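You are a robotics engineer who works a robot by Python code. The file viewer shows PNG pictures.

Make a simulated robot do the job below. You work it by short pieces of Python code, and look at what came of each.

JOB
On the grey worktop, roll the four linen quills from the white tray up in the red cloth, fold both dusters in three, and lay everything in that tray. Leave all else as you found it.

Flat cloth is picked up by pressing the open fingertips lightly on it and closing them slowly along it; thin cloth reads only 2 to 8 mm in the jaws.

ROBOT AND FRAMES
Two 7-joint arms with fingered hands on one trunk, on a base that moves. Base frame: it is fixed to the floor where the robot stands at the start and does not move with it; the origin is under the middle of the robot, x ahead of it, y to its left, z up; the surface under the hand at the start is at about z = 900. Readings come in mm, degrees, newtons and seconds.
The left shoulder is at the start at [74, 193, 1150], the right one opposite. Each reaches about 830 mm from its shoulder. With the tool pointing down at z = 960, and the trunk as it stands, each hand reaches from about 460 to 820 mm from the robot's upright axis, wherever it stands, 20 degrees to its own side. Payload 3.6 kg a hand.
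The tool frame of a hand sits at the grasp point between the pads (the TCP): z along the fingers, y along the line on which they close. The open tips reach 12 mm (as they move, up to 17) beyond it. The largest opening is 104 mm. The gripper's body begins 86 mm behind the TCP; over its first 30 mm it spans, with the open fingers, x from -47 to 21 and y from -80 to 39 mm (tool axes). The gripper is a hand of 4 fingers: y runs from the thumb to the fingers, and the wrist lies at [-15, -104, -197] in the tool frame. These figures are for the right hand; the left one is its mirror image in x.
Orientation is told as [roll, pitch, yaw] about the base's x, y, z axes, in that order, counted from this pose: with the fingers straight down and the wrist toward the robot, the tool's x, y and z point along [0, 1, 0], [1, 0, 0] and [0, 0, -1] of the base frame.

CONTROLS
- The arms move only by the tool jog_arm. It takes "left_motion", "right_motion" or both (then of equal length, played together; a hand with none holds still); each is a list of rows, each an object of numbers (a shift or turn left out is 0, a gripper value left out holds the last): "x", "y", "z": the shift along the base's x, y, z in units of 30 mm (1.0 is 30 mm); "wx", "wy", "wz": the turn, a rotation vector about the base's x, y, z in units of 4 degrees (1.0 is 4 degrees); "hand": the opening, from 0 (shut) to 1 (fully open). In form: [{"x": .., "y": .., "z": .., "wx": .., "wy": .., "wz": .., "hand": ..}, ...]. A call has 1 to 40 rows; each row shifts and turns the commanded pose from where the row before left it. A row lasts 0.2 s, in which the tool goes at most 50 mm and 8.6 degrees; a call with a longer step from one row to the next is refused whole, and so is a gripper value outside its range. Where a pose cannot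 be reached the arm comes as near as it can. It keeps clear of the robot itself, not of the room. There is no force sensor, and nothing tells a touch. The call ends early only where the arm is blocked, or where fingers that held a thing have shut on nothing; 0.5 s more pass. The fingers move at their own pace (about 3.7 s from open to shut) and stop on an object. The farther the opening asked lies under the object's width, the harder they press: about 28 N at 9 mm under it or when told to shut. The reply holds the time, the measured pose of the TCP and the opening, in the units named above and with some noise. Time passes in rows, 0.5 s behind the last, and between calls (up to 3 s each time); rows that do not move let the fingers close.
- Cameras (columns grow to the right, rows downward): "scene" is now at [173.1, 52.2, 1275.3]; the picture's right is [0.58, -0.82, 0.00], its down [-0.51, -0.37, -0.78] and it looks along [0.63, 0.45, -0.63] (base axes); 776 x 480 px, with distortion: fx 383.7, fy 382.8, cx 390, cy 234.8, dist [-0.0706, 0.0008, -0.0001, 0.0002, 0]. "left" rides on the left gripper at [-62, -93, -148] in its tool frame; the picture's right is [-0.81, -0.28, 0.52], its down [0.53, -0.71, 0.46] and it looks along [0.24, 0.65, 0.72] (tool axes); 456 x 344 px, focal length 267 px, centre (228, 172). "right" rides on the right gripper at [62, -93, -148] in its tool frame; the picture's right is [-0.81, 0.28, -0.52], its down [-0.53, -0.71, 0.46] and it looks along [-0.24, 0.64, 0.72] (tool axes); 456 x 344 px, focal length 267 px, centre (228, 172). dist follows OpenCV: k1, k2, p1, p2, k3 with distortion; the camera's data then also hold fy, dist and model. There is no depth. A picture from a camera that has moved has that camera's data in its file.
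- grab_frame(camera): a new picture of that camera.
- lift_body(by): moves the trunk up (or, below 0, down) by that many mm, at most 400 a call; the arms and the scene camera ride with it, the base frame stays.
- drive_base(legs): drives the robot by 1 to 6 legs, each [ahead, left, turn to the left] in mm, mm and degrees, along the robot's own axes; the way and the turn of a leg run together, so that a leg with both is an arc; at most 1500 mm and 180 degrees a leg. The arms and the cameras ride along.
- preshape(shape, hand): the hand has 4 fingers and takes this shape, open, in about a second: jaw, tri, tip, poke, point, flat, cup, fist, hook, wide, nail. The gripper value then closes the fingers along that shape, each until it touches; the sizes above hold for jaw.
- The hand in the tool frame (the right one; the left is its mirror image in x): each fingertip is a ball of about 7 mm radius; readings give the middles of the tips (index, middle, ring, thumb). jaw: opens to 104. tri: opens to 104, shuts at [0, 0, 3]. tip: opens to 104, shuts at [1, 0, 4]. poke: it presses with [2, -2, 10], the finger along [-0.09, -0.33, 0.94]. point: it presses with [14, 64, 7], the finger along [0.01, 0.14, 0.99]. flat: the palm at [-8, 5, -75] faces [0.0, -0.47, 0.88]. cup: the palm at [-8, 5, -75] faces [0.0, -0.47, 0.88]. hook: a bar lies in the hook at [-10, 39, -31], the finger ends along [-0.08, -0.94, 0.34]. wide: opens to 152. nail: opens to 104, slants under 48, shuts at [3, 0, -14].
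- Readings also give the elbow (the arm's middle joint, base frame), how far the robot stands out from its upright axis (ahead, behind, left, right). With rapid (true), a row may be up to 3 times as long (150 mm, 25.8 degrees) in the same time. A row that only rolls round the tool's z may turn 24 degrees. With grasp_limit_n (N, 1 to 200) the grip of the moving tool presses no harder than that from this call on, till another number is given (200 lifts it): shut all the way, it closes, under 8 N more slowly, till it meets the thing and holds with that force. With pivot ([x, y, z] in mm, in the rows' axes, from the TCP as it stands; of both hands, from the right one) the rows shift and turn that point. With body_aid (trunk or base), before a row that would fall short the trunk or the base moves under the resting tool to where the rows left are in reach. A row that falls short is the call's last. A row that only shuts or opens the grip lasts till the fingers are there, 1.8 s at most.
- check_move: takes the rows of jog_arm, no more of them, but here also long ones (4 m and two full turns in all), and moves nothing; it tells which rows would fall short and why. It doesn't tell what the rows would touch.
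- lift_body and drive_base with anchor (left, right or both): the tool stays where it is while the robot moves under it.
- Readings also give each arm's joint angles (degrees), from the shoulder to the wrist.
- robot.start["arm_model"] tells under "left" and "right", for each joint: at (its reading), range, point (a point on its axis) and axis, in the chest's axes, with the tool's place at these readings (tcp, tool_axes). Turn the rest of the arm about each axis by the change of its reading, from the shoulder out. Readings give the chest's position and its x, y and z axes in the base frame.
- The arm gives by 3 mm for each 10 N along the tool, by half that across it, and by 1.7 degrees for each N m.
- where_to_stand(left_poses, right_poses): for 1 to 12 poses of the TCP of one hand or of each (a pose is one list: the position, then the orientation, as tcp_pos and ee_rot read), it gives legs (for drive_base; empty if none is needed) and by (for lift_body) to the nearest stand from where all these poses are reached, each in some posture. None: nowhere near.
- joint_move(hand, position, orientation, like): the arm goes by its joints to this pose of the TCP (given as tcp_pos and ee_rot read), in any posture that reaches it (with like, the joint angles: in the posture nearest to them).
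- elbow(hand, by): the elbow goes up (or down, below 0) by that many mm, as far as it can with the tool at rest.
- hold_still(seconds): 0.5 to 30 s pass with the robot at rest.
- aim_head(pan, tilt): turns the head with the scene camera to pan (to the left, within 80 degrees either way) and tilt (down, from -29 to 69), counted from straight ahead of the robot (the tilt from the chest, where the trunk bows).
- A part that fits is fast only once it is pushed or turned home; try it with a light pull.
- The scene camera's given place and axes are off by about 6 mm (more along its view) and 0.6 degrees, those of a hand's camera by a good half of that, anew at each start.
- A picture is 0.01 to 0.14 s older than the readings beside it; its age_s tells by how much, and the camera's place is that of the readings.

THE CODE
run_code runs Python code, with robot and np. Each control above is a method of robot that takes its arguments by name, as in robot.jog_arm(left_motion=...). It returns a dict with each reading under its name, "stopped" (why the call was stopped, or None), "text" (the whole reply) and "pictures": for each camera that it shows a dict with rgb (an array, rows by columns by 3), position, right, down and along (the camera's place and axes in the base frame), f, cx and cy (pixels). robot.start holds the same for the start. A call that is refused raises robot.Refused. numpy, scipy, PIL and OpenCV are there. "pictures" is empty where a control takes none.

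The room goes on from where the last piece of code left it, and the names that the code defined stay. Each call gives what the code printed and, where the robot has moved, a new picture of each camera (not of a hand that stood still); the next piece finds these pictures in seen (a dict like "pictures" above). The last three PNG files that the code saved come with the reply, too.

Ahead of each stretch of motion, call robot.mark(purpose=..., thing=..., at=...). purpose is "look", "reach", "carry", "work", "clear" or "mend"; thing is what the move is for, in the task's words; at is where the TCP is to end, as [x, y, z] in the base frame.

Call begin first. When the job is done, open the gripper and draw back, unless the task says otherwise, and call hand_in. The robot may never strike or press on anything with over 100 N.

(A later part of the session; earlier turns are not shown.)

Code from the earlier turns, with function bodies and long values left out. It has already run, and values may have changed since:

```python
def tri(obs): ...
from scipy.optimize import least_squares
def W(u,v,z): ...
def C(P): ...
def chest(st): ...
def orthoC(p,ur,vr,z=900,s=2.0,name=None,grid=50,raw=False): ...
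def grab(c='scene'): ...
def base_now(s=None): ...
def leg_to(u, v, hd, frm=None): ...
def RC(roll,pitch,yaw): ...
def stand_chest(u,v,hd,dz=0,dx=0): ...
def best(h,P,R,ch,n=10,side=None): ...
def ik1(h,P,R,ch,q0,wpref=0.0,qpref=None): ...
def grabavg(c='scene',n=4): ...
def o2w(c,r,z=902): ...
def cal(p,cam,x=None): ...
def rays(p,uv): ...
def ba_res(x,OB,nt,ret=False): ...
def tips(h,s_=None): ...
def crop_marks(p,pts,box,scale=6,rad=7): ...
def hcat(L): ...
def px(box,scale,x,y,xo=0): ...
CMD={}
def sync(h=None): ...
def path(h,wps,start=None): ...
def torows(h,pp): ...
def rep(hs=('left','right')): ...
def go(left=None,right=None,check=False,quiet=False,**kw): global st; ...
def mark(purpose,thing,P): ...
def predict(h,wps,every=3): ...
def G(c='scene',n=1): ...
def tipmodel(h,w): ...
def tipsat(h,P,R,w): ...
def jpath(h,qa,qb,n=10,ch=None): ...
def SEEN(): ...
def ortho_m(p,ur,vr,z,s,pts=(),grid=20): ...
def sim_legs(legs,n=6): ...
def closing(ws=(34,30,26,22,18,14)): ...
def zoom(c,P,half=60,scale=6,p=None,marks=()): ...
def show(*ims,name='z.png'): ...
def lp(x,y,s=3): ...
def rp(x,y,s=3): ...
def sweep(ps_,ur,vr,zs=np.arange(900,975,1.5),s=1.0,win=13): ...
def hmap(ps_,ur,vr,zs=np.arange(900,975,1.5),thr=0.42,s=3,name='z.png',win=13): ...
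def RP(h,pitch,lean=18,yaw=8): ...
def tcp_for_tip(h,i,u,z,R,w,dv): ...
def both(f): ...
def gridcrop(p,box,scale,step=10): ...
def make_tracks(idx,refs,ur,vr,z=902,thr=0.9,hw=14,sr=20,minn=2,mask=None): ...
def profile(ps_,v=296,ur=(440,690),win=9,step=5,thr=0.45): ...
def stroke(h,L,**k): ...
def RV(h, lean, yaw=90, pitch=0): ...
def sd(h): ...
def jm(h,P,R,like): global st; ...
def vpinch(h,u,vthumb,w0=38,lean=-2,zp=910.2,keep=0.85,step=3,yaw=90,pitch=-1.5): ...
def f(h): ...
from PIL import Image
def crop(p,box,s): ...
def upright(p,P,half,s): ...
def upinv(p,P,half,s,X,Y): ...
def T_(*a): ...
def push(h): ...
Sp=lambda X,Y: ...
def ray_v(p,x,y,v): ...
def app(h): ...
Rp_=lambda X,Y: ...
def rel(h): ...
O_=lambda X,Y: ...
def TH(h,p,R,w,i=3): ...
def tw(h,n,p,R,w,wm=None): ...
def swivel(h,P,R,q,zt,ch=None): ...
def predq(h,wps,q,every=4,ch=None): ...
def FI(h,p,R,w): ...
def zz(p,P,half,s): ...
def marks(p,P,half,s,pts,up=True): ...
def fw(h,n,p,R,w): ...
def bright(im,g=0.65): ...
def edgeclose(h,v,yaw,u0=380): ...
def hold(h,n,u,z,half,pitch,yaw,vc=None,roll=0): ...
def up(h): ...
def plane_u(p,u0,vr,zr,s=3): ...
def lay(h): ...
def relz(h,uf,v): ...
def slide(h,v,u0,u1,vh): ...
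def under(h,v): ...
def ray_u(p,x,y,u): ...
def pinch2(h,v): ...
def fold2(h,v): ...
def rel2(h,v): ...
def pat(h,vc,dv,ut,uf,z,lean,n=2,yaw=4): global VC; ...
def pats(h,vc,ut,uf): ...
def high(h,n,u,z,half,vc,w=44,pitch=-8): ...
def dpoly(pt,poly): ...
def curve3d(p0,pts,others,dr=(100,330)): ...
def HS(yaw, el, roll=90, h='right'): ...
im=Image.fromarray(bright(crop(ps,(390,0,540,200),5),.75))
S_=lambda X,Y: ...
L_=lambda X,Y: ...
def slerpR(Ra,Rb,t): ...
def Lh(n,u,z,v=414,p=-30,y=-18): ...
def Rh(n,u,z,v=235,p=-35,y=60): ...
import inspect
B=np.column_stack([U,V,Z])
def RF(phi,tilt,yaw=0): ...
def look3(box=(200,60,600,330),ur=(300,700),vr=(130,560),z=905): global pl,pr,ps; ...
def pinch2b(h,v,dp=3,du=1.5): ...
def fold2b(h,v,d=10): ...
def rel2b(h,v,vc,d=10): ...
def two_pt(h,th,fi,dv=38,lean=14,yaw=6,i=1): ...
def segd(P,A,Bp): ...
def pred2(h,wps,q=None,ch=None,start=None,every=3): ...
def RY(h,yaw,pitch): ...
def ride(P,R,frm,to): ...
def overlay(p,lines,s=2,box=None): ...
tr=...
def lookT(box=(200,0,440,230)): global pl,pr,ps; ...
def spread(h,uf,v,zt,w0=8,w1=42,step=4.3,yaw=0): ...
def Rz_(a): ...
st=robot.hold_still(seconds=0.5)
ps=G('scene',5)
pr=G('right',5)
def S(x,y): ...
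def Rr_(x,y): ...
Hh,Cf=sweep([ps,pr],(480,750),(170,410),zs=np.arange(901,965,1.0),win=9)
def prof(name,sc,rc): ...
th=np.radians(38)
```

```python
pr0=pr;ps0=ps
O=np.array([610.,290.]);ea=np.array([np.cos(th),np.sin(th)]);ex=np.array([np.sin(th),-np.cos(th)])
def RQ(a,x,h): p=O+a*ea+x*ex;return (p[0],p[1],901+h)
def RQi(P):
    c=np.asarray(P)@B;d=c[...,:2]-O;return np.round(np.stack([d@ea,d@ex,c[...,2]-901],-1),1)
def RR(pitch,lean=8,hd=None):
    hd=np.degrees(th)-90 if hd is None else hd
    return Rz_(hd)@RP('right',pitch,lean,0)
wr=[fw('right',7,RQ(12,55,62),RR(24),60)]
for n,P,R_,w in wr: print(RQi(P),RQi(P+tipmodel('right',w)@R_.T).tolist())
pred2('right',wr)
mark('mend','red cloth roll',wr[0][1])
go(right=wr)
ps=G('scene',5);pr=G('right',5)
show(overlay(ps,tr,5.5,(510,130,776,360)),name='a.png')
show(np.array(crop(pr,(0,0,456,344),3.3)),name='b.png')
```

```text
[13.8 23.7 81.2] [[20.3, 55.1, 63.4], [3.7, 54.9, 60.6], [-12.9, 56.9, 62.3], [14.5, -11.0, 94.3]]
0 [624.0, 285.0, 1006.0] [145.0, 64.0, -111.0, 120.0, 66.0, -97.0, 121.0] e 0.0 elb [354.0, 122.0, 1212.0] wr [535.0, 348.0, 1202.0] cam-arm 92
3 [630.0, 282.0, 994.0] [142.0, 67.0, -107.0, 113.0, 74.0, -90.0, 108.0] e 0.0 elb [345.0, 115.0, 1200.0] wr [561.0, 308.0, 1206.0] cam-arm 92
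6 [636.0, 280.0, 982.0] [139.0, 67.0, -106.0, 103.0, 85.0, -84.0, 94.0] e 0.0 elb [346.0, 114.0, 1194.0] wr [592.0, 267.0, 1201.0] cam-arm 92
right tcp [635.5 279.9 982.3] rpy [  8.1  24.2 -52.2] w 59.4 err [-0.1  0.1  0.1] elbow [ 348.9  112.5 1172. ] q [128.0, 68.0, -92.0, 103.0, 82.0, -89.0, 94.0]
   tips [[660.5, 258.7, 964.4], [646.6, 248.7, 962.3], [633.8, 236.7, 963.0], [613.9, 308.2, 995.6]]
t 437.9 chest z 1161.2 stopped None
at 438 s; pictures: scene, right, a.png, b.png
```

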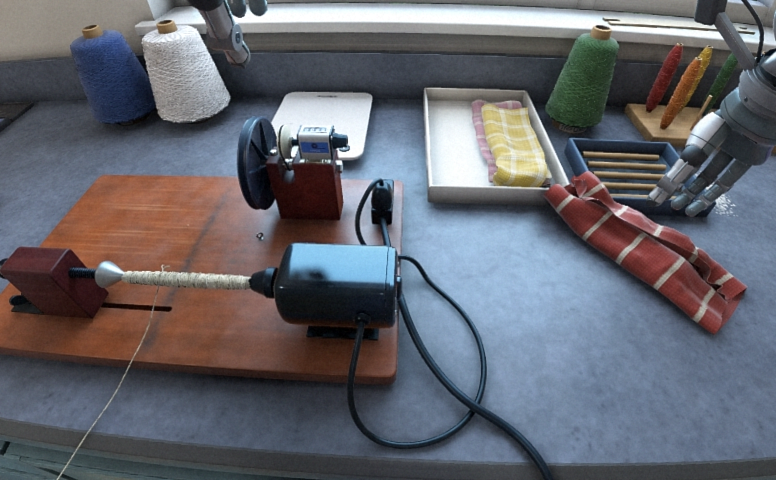

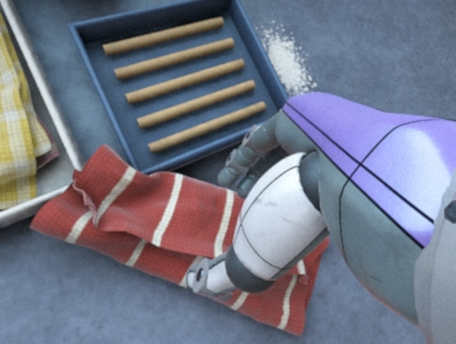

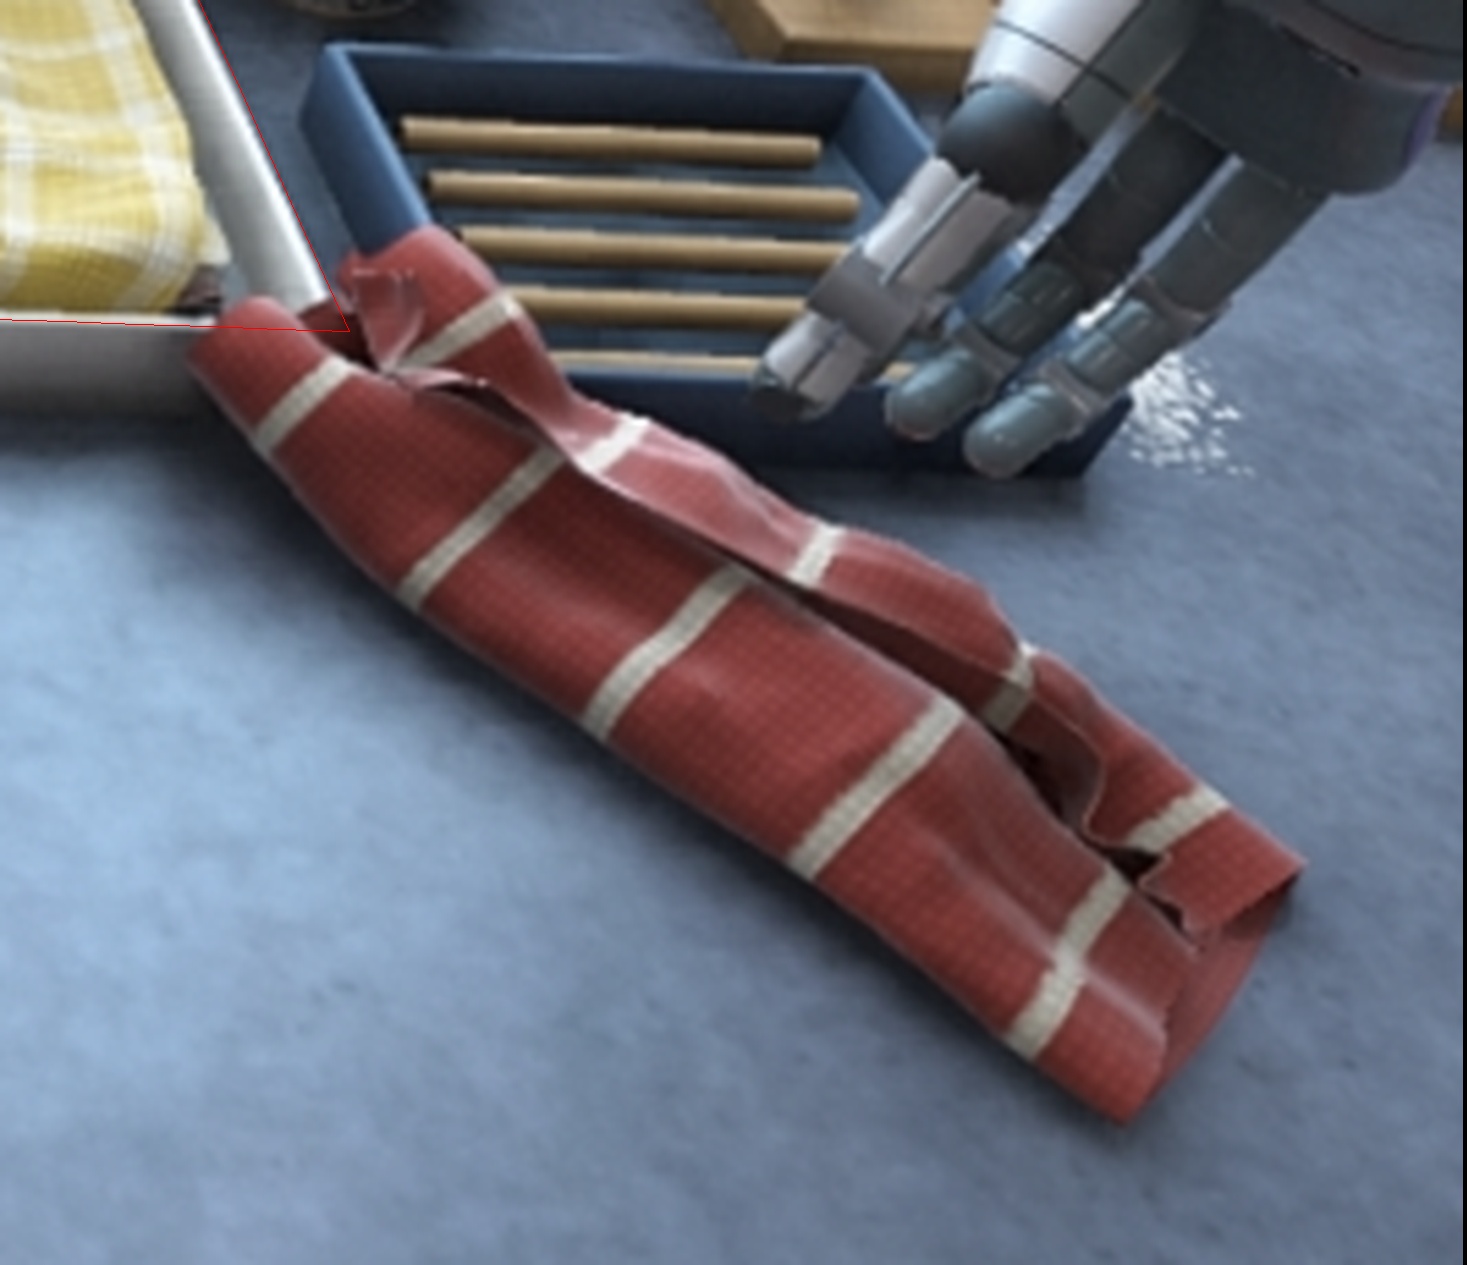

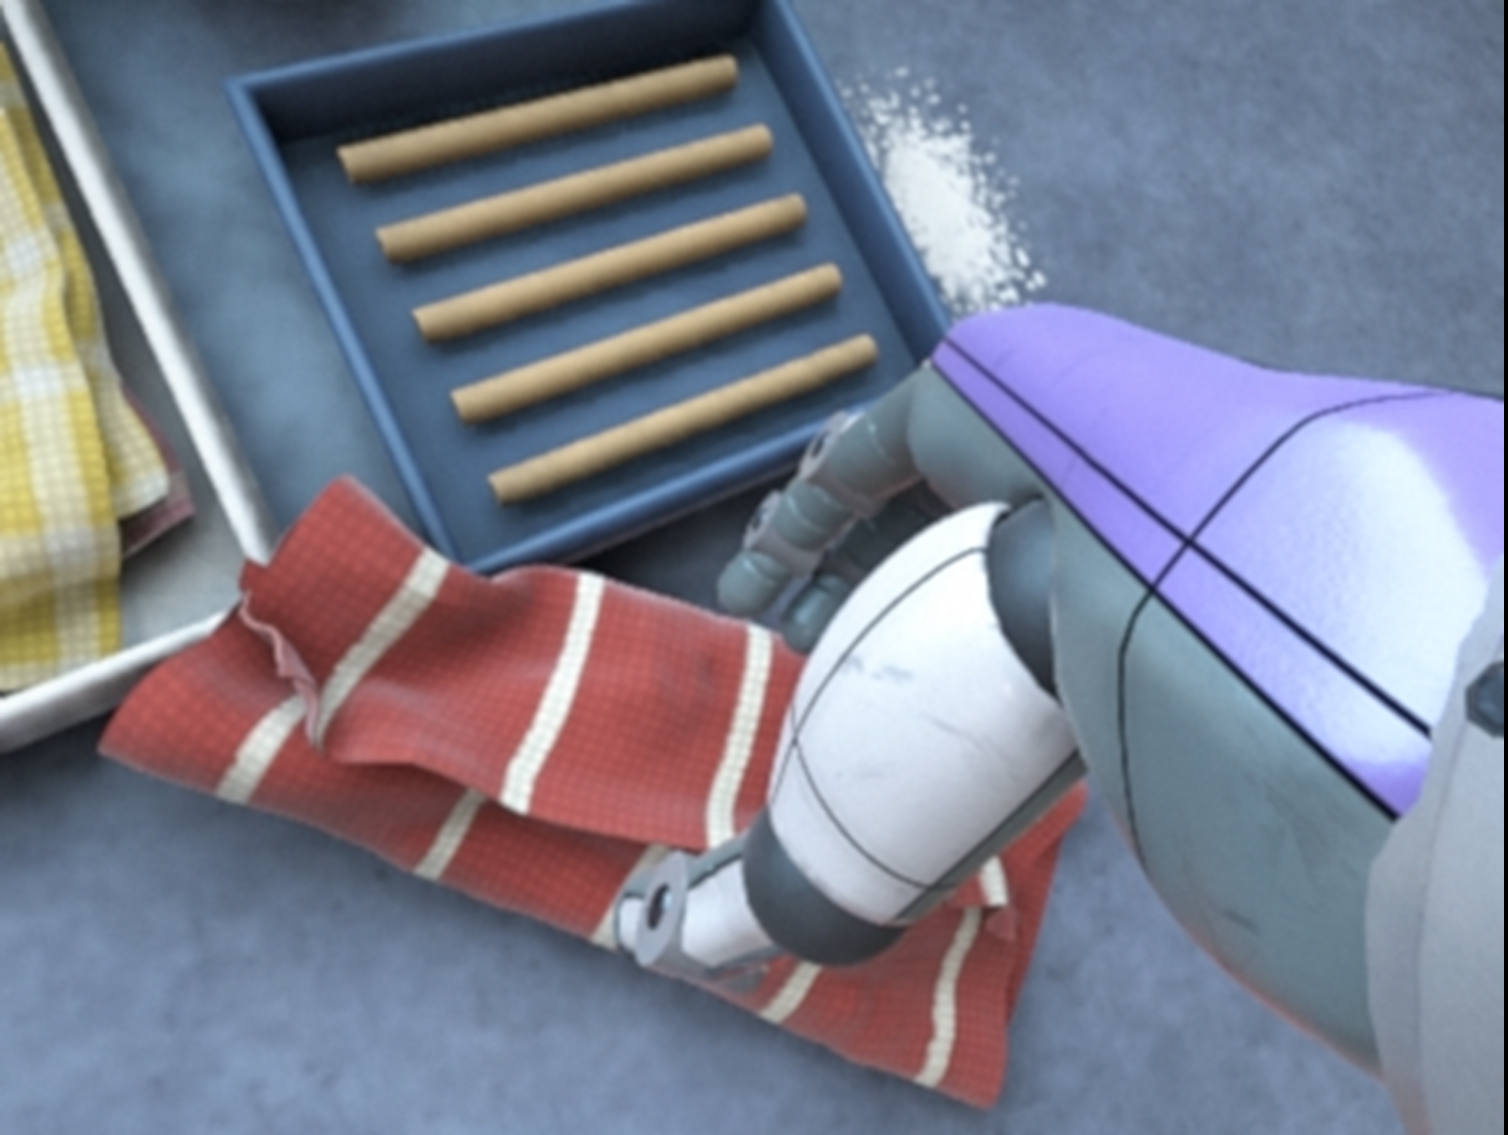

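```python
def rollprof(cams,alongs=(-40,-20,0,20,40,60),xs=range(-35,70,5),win=11,thr=0.35,zs=np.arange(901,965,1.0)):
    Hh,Cf=sweep(cams,(480,750),(170,410),zs=zs,win=win)
    print('x   ',' '.join('%3d'%x for x in xs))
    for a in alongs:
        row=[]
        for x in xs:
            u,v,_=RQ(a,x,0);r,c=int(round(750-u)),int(round(410-v))
            row.append('%3d'%(Hh[r,c]-901) if Cf[r,c]>thr else '  .')
        print('%4d'%a,' '.join(row))
    return Hh,Cf
Hh,Cf=rollprof([pr0,pr],alongs=(-10,0,10,20,30,40,50,60),thr=0.3)
Hh,Cf=rollprof([ps,pr0,pr],alongs=(-40,-10,0,10,20,30,40,50,60),thr=0.3)
def R2(x,y): return (x/3.3-.5,y/3.3-.5)
poly=np.array([S(*p) for p in [(590,470),(612,448),(632,424)]])
for nm,a,b in (('s2 top',(665,410),(591,575)),('s3 top',(882,440),(760,627)),('s2 end',(643,664),(515,812)),('s3 end',(912,661),(722,846))):
    r=tri([(pr0,*Rr_(*a)),(pr,*R2(*b))]);print(nm,RQi(r[0]),np.round(r[1],1).tolist())
```

```text
x    -35 -30 -25 -20 -15 -10  -5   0   5  10  15  20  25  30  35  40  45  50  55  60  65
 -10   9   .   .   .   .   .   .   .   .   .   .   .  16   9   8   .   .   .   .   .   .
   0   6   .   .   .   .   .   .   .  38  35  31  25  22  21  18  16  15  15  15  14  13
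  10   8   8   8   1  14  38   .   .   .  37  33  28  25  24  24  25  22  18  15  14  13
  20   8   8   8  35  43  43  43  43  41  36  32  30  30  28  29  28  23  16  14  14  14
  30   9   9   8   .  44  44  44  43  41  38  37  34  34   .  31   .   .  16  16  16  15
  40   9   9   .  43  44  44  44  44  42  35  32  31  29  30  27  21  18  17  17  17   .
  50  10  11  21  26  45  45  45  45  41  34  32  31  29  26  24  21  19  18  18  17   .
  60  11  11  14  27  48  49  49  49  46  36  28  29  30  26  22  19  19  18  18  18  22
x    -35 -30 -25 -20 -15 -10  -5   0   5  10  15  20  25  30  35  40  45  50  55  60  65
 -40   9  10  22  24  26   .  31  31  31  32  31   .   .   .   .   .   .   .   .   .   .
 -10   7   7   .  28  28   .   .   .   .   .   .   .   .   .   .   .   .   .   .   .   .
   0   6   .   .  27  27   .   .   .  44   .  34  33  30  29  27  24  22  21  19  15   .
  10   7   7  20  24  24  26   .   .   .   .  32  28  22  30  28  23  20  18  19  19  19
  20   7   7  20  22  25  46  45  45  44  42  28  22  19  31   .   .   .  16  14   .   .
  30   7   7  25  24  45  46  46  46  44   .   .  37  36  37   .   .  23  22  16  16   .
  40   8   8  27  46  46  46  46  45  42  40  37  35  32  28  24  22  24  24  24  25  31
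  50   8  18  22  23  23   .  47  45  40  37  36  34  31  29  26  24  24  24  24  24  31
  60   9  18  21  24  25  51  51  50  56   .   .  32  31  28  25  23  23  23  23  28  31
s2 top [55.7 52.  18. ] [[-0.3, -0.1], [0.3, 0.2]]
s3 top [ 5.6 63.  10.4] [[-0.2, -0.0], [0.2, 0.1]]
s2 end [46.  -9.8 45.5] [[0.7, 0.2], [-0.7, -0.4]]
s3 end [-2.5  2.9 39.2] [[0.8, 0.1], [-0.8, -0.4]]
at 438 s; pictures: none, as the robot has not moved
```

```python
def two(a,thb,fin,lean=8,fi=(0,1)):
    # thumb at (x,h), mean of the fingers fi at (x,h), TCP at 'along' a
    def res(x):
        R=RR(x[2]-100,lean);T=tipmodel('right',x[3])@R.T@B
        X=T[:,:2]@ex;H=T[:,2];f=list(fi)
        return [x[0]+X[3]-thb[0],x[1]+H[3]-thb[1],x[0]+X[f].mean()-fin[0],x[1]+H[f].mean()-fin[1]]
    d=np.subtract(fin,thb);x=least_squares(res,[(thb[0]+fin[0])/2,(thb[1]+fin[1])/2,100-np.degrees(np.arctan2(d[1],d[0])),np.hypot(*d)-14]).x
    return W(*RQ(a,x[0],x[1])),RR(x[2]-100,lean),float(min(x[3],104))
AC=12
wr=[(5,)+two(AC,(-44,55),(68,50)),(3,)+two(AC,(-46,9),(71,12)),(3,)+two(AC,(-40,9),(62,12.5)),(3,)+two(AC,(-39,9),(49,13)),(2,None,None,None)]
for n,P,R_,w in wr[:-1]: print(round(w),RQi(P),RQi(P+tipmodel('right',w)@R_.T).tolist(),C(P+tipmodel('right',w)[0]@R_.T))
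pred2('right',wr[:-1],every=4)
mark('mend','red cloth roll',wr[3][1])
go(right=wr,grasp_limit_n=5)
def lookR():
    global ps,pr
    ps=G('scene',5);pr=G('right',5);print('tips',RQi(tips('right')).tolist(),'w',st['right_width'])
    show(np.array(crop(ps,(510,130,776,360),5)),name='a.png')
    show(np.array(crop(pr,(0,0,456,344),3.3)),name='b.png')
lookR()
```

```text
99 [12.  12.3 55. ] [[18.7, 67.1, 51.4], [1.6, 68.9, 48.6], [-15.7, 69.4, 49.6], [12.8, -44.0, 55.0]] [666.  248.6 952.4]
104 [12.  12.7 12.9] [[18.7, 69.9, 13.3], [1.6, 72.1, 10.7], [-15.9, 72.4, 11.6], [12.8, -46.0, 9.0]] [667.8 246.4 914.3]
89 [12.  11.1 13.5] [[18.6, 61.1, 13.8], [1.7, 62.9, 11.2], [-15.5, 63.4, 12.6], [12.7, -40.0, 9.0]] [662.3 253.3 914.8]
75 [12.   5.1 14.1] [[18.6, 48.3, 14.3], [1.7, 49.7, 11.7], [-15.1, 50.5, 13.7], [12.7, -39.0, 9.0]] [654.3 263.4 915.3]
0 [633.0, 282.0, 981.0] [138.0, 68.0, -105.0, 107.0, 79.0, -85.0, 98.0] e 0.0 elb [345.0, 113.0, 1191.0] wr [578.0, 283.0, 1198.0] cam-arm 92
4 [627.0, 288.0, 956.0] [141.0, 66.0, -115.0, 122.0, 58.0, -87.0, 116.0] e 0.0 elb [352.0, 118.0, 1196.0] wr [532.0, 341.0, 1151.0] cam-arm 92
8 [627.0, 288.0, 914.0] [134.0, 64.0, -118.0, 123.0, 48.0, -87.0, 122.0] e 0.0 elb [364.0, 123.0, 1179.0] wr [523.0, 352.0, 1102.0] cam-arm 92
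12 [624.0, 291.0, 915.0] [134.0, 63.0, -118.0, 124.0, 47.0, -88.0, 124.0] e 0.0 elb [366.0, 125.0, 1180.0] wr [518.0, 358.0, 1100.0] cam-arm 92
13 [623.0, 293.0, 915.0] [134.0, 63.0, -118.0, 125.0, 47.0, -89.0, 125.0] e 0.0 elb [368.0, 126.0, 1181.0] wr [516.0, 361.0, 1100.0] cam-arm 92
right tcp [622.5 293.1 916. ] rpy [  8.2  -4.2 -52.1] w 85.1 err [-0.1 -0.3  0.9] elbow [ 361.6  120.2 1149. ] q [121.0, 65.0, -102.0, 125.0, 44.0, -93.0, 120.0]
   tips [[655.0, 261.6, 915.7], [644.1, 247.8, 914.2], [628.6, 239.6, 915.2], [595.5, 327.6, 908.8]]
t 441.5 chest z 1161.7 stopped None
tips [[17.9, 50.1, 14.7], [0.9, 54.3, 13.2], [-16.3, 51.2, 14.2], [11.7, -38.6, 7.8]] w 85.1
at 442 s; pictures: scene, right, a.png, b.png
```

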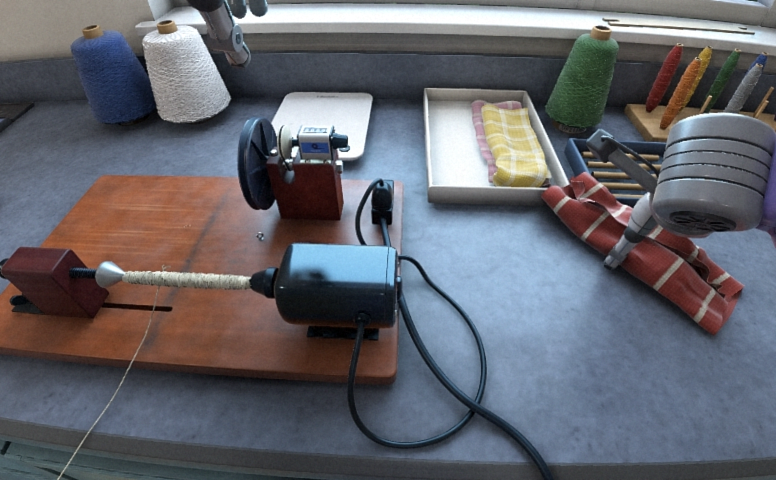

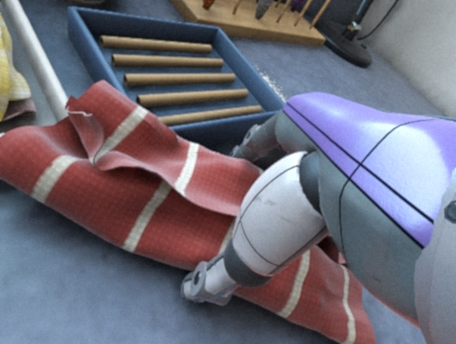

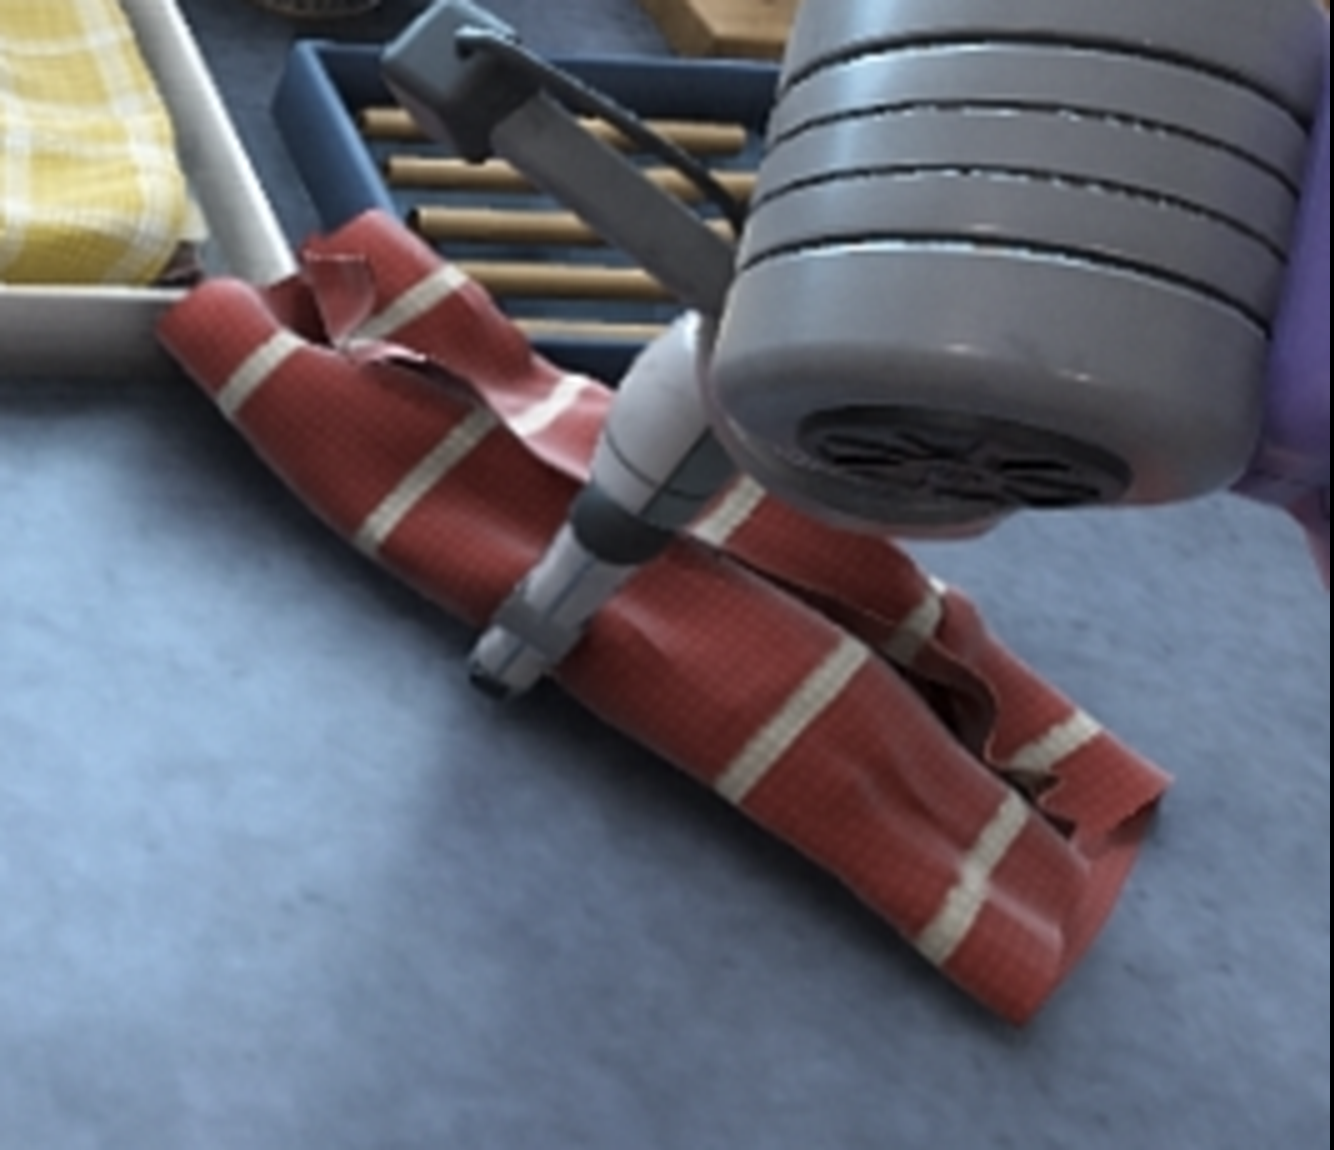

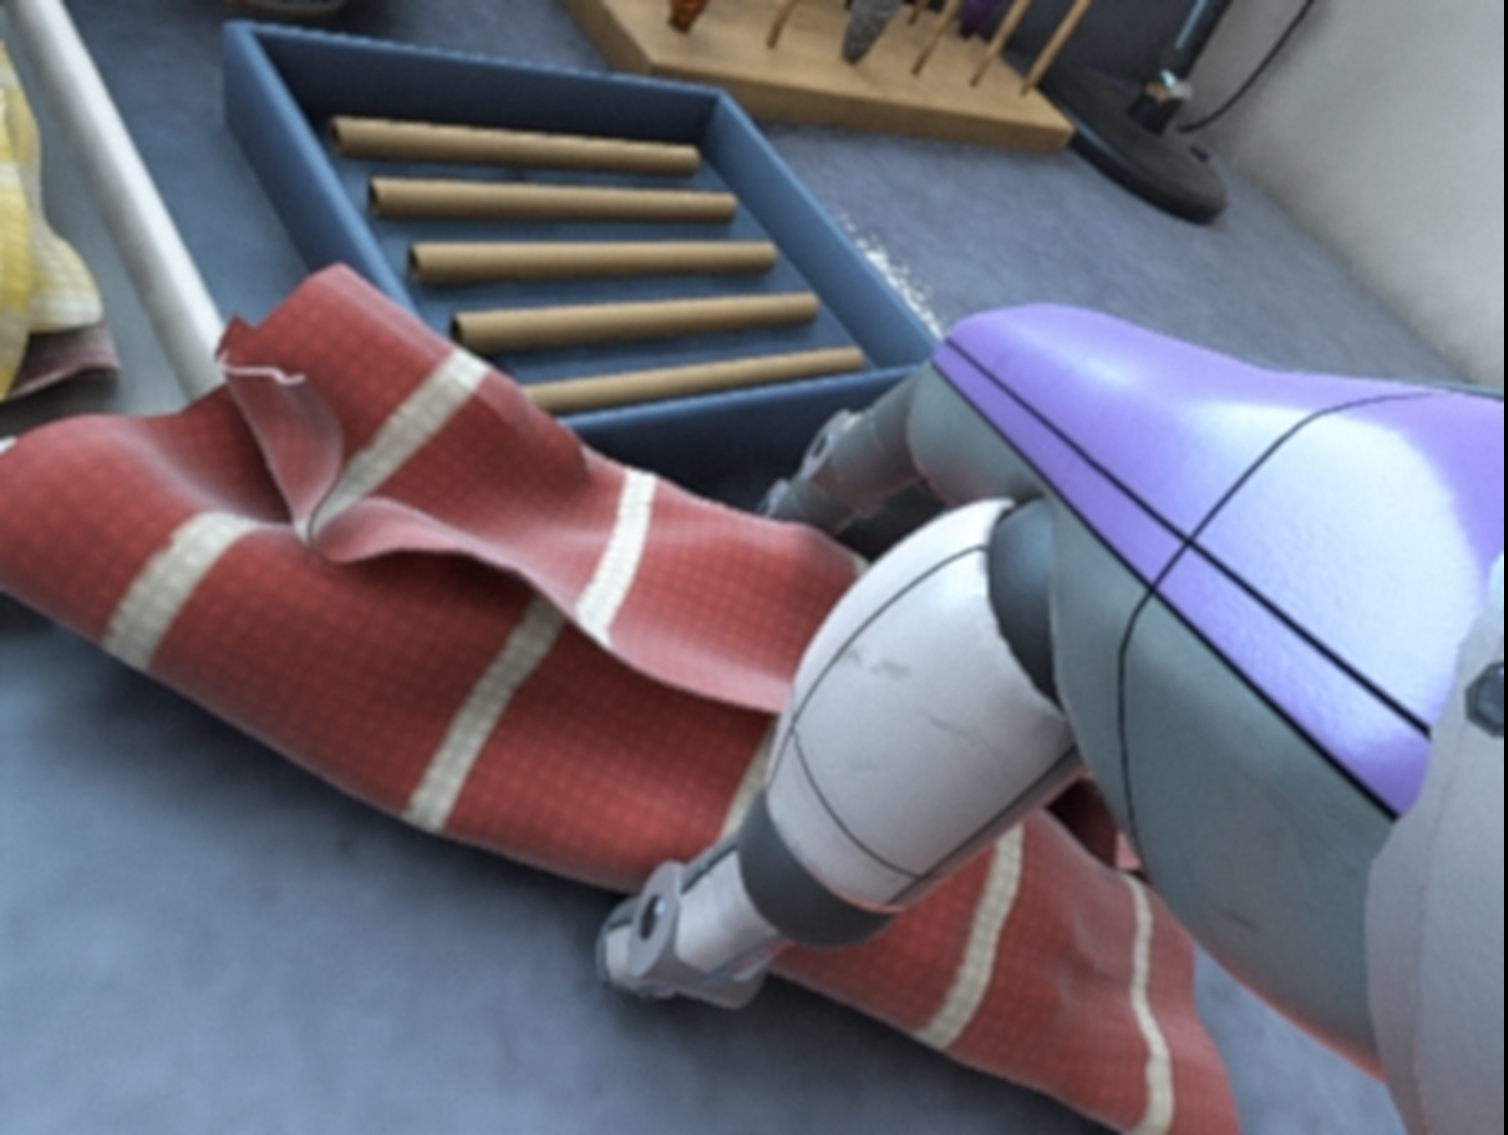

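```python
F=(51,14)
wr=[(2,)+two(AC,(-37,15),F),(2,)+two(AC,(-32,22),F),(2,)+two(AC,(-25,26.5),F),(2,)+two(AC,(-17,28),F),(2,)+two(AC,(-10,27),F),(1,None,None,None)]
# open/close smoothly, row by row
def rows(wps,w0):
    out=[];P0,R0_=CMD['right']
    pp=path('right',[(n,P,R,0) for n,P,R,w in wps]);ws=[w0]+[w for *_,w in wps]
    for i in range(1,len(ws)):
        if ws[i] is None: ws[i]=ws[i-1]
    ts=np.cumsum([0]+[w[0] for w in wps]);wi=np.interp(np.arange(1,ts[-1]+1),ts,ws)
    return [(1,P,R,float(w)) for (P,R,_),w in zip(pp,wi)]
rr=rows(wr,75);print([round(r[3]) for r in rr])
mark('mend','red cloth roll',wr[-2][1])
go(right=rr,grasp_limit_n=8)
lookR()
```

```text
[75, 75, 72, 70, 67, 64, 60, 56, 52, 49, 49]
right tcp [632.5 280.3 926.4] rpy [  7.8   9.6 -52.1] w 46.2 err [-0.2 -0.2  1.3] elbow [ 347.7  111.7 1160. ] q [126.0, 68.0, -101.0, 115.0, 62.0, -85.0, 107.0]
   tips [[654.7, 262.2, 918.7], [642.0, 249.9, 916.4], [627.3, 241.4, 916.5], [614.9, 306.1, 928.6]]
t 444.3 chest z 1158.7 stopped None
tips [[18.0, 49.4, 17.7], [0.5, 51.4, 15.4], [-16.3, 48.9, 15.5], [13.7, -9.6, 27.6]] w 46.2
at 445 s; pictures: scene, right, a.png, b.png
```

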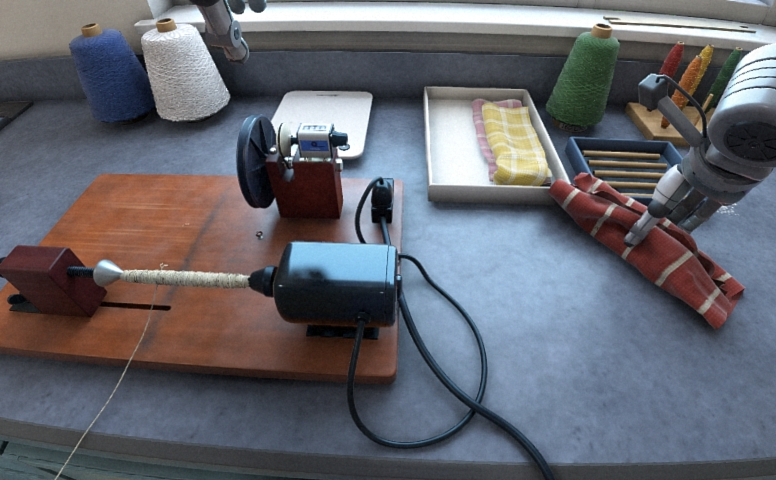

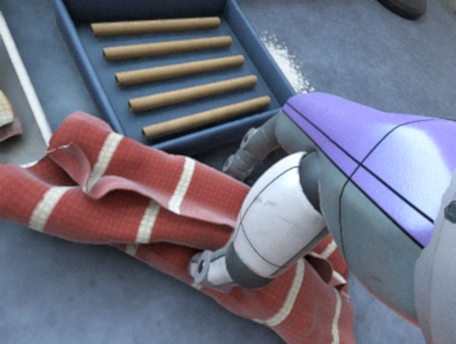

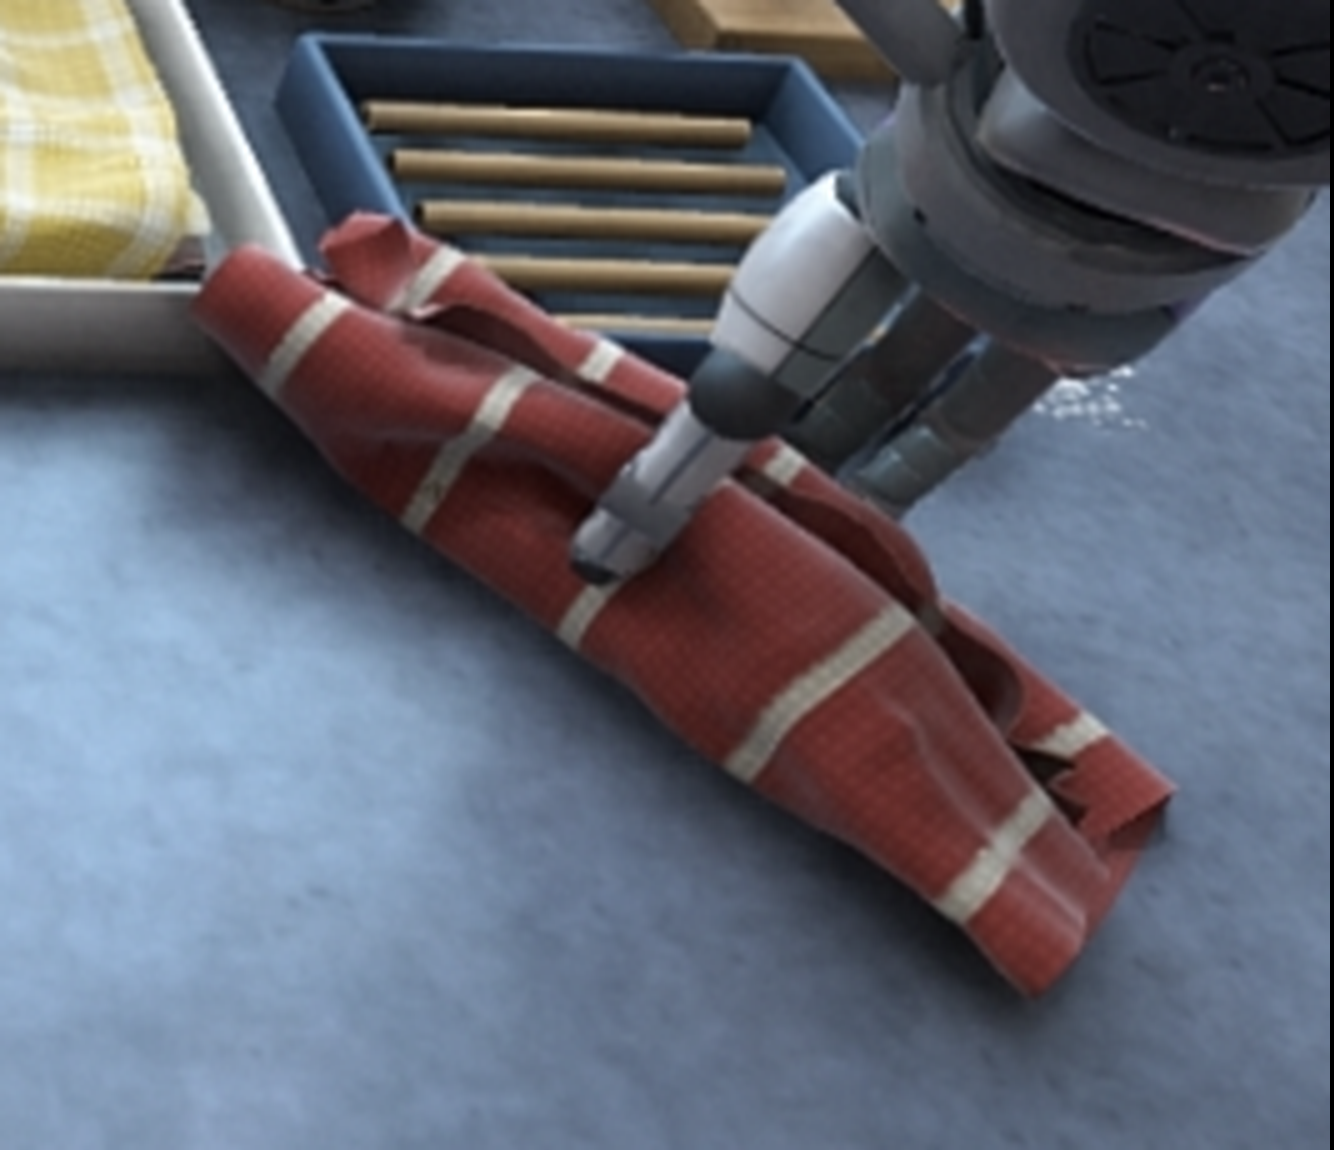

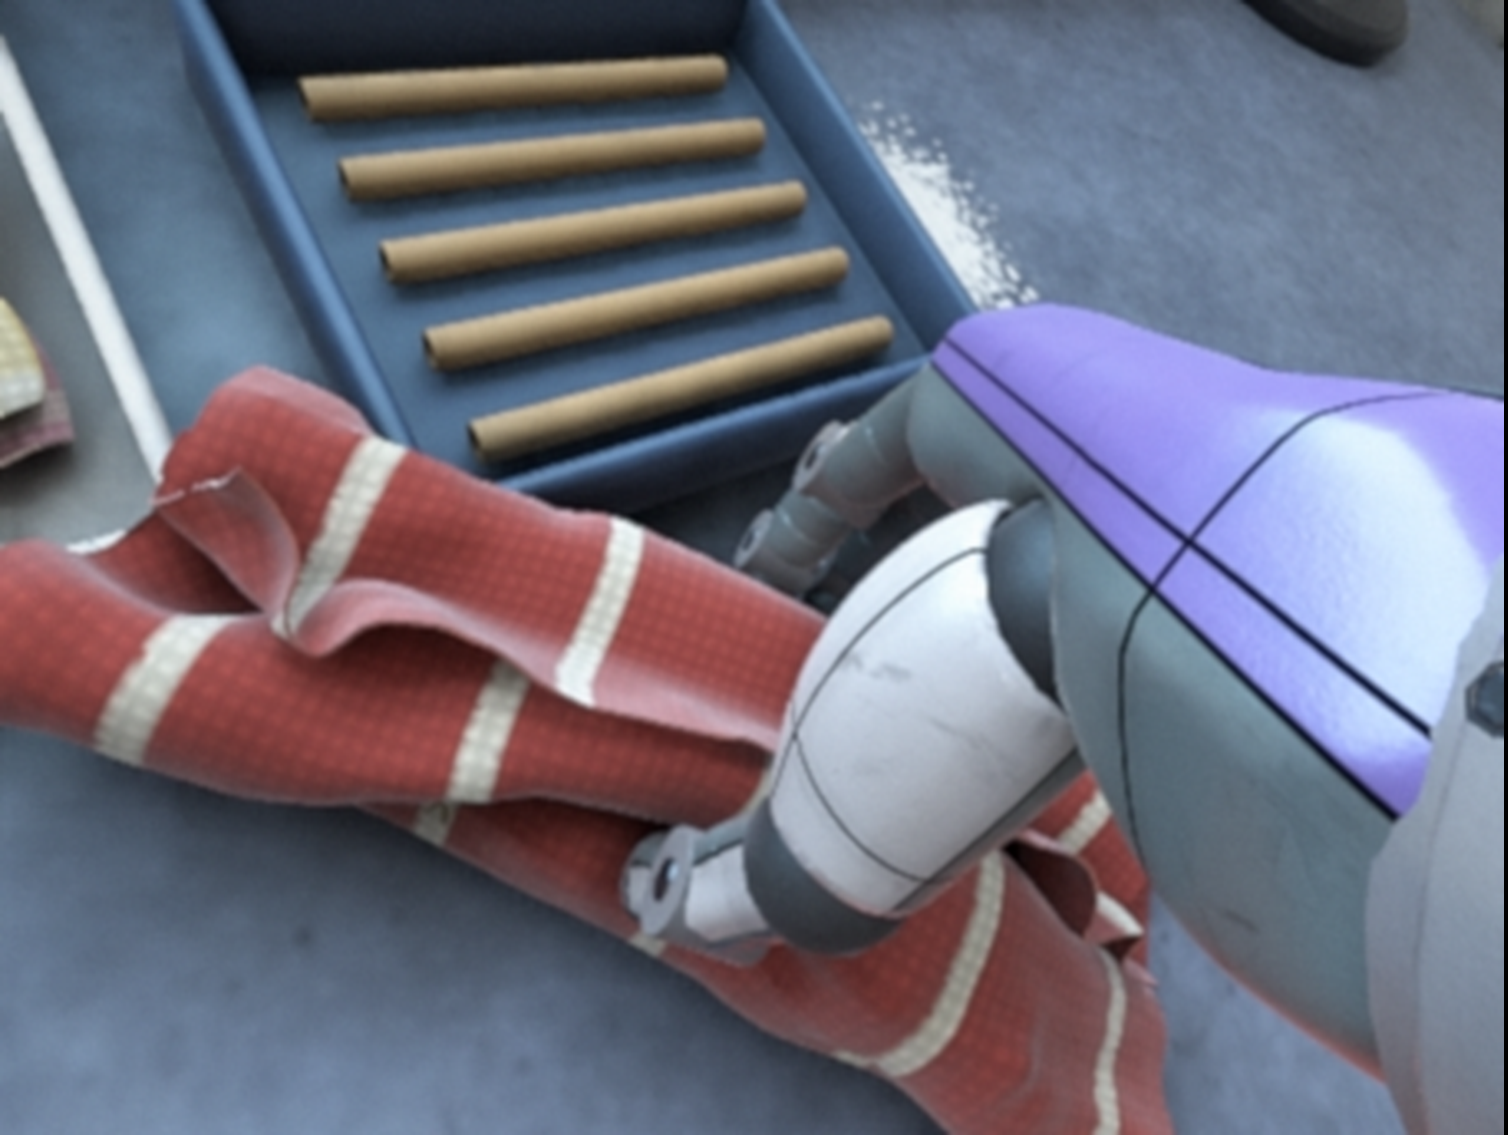

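```python
import inspect
print(O,th,ea,ex,AC)
rep()
```

```text
[610. 290.] 0.6632251157578453 [0.78801075 0.61566148] [ 0.61566148 -0.78801075] 12
left tcp [ 586.4  700.9 1170.4] rpy [ -1.4 -18.8   3.9] w 40.3 err [-0.1 -0.1  0. ] elbow [ 364.7  985.5 1260. ] q [147.0, 47.0, -81.0, 129.0, 67.0, -92.0, 81.0]
   tips [[613.4, 696.1, 1175.3], [613.5, 714.4, 1175.6], [609.4, 730.7, 1178.4], [560.7, 698.7, 1158.9]]
right tcp [632.5 280.3 926.4] rpy [  7.8   9.6 -52.1] w 46.2 err [-0.2 -0.2  1.3] elbow [ 347.7  111.7 1160. ] q [126.0, 68.0, -101.0, 115.0, 62.0, -85.0, 107.0]
   tips [[654.7, 262.2, 918.7], [642.0, 249.9, 916.4], [627.3, 241.4, 916.5], [614.9, 306.1, 928.6]]
t 444.3 chest z 1158.7 stopped None
at 445 s; pictures: none, as the robot has not moved
```

```python
lookR()
Hh,Cf=rollprof([ps,pr],alongs=(-80,-60,-40,-20,0,20,40,60,80),xs=range(-45,70,5))
show(np.array(crop(ps,(0,0,776,480),1.8)),name='c.png')
```

```text
tips [[18.0, 49.4, 17.7], [0.5, 51.4, 15.4], [-16.3, 48.9, 15.5], [13.7, -9.6, 27.6]] w 46.2
x    -45 -40 -35 -30 -25 -20 -15 -10  -5   0   5  10  15  20  25  30  35  40  45  50  55  60  65
 -80   .   .   .   .   .   .   .   .   .  23  23   .   .   .   .   .   .   .   .   9   .   .   .
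 -60   .   .   .   .   .  12   .   .   .   .   .  32  32  37   .   .   .   .   .   .   .   .   .
 -40   .   .   .   .   .   .  36  38  39  40  40  40   .   .   .   .   .   .   .   .   .   .   .
 -20   .   .   .   .   6   .   .   .   .   .   .   .   .   .   .   .   .   .   .   .   .   .   .
   0   .   .   .   .   5   5   .   .   .   .   .   .   .   .   .   .   .   .   .   .   .   .   .
  20   .   .   .   .   5   .   .   .   .   .   .   .   .   .   .   .   .   .   .   .   .   .   .
  40   .   .   .   .   .   5   .  34  56  56   .   .   .   .   .   .  41  40  40  40  39   .  62
  60   .   1   1   .   5   5   .  42  40  33   .   .   .   .   .   .   .  62  62   .  12  34  33
  80   0   0   .   .   .   .   .  53  52   .   .   .   .   .   .  45  44  44  44  45   .  48  48
at 445 s; pictures: a.png, b.png, c.png
```

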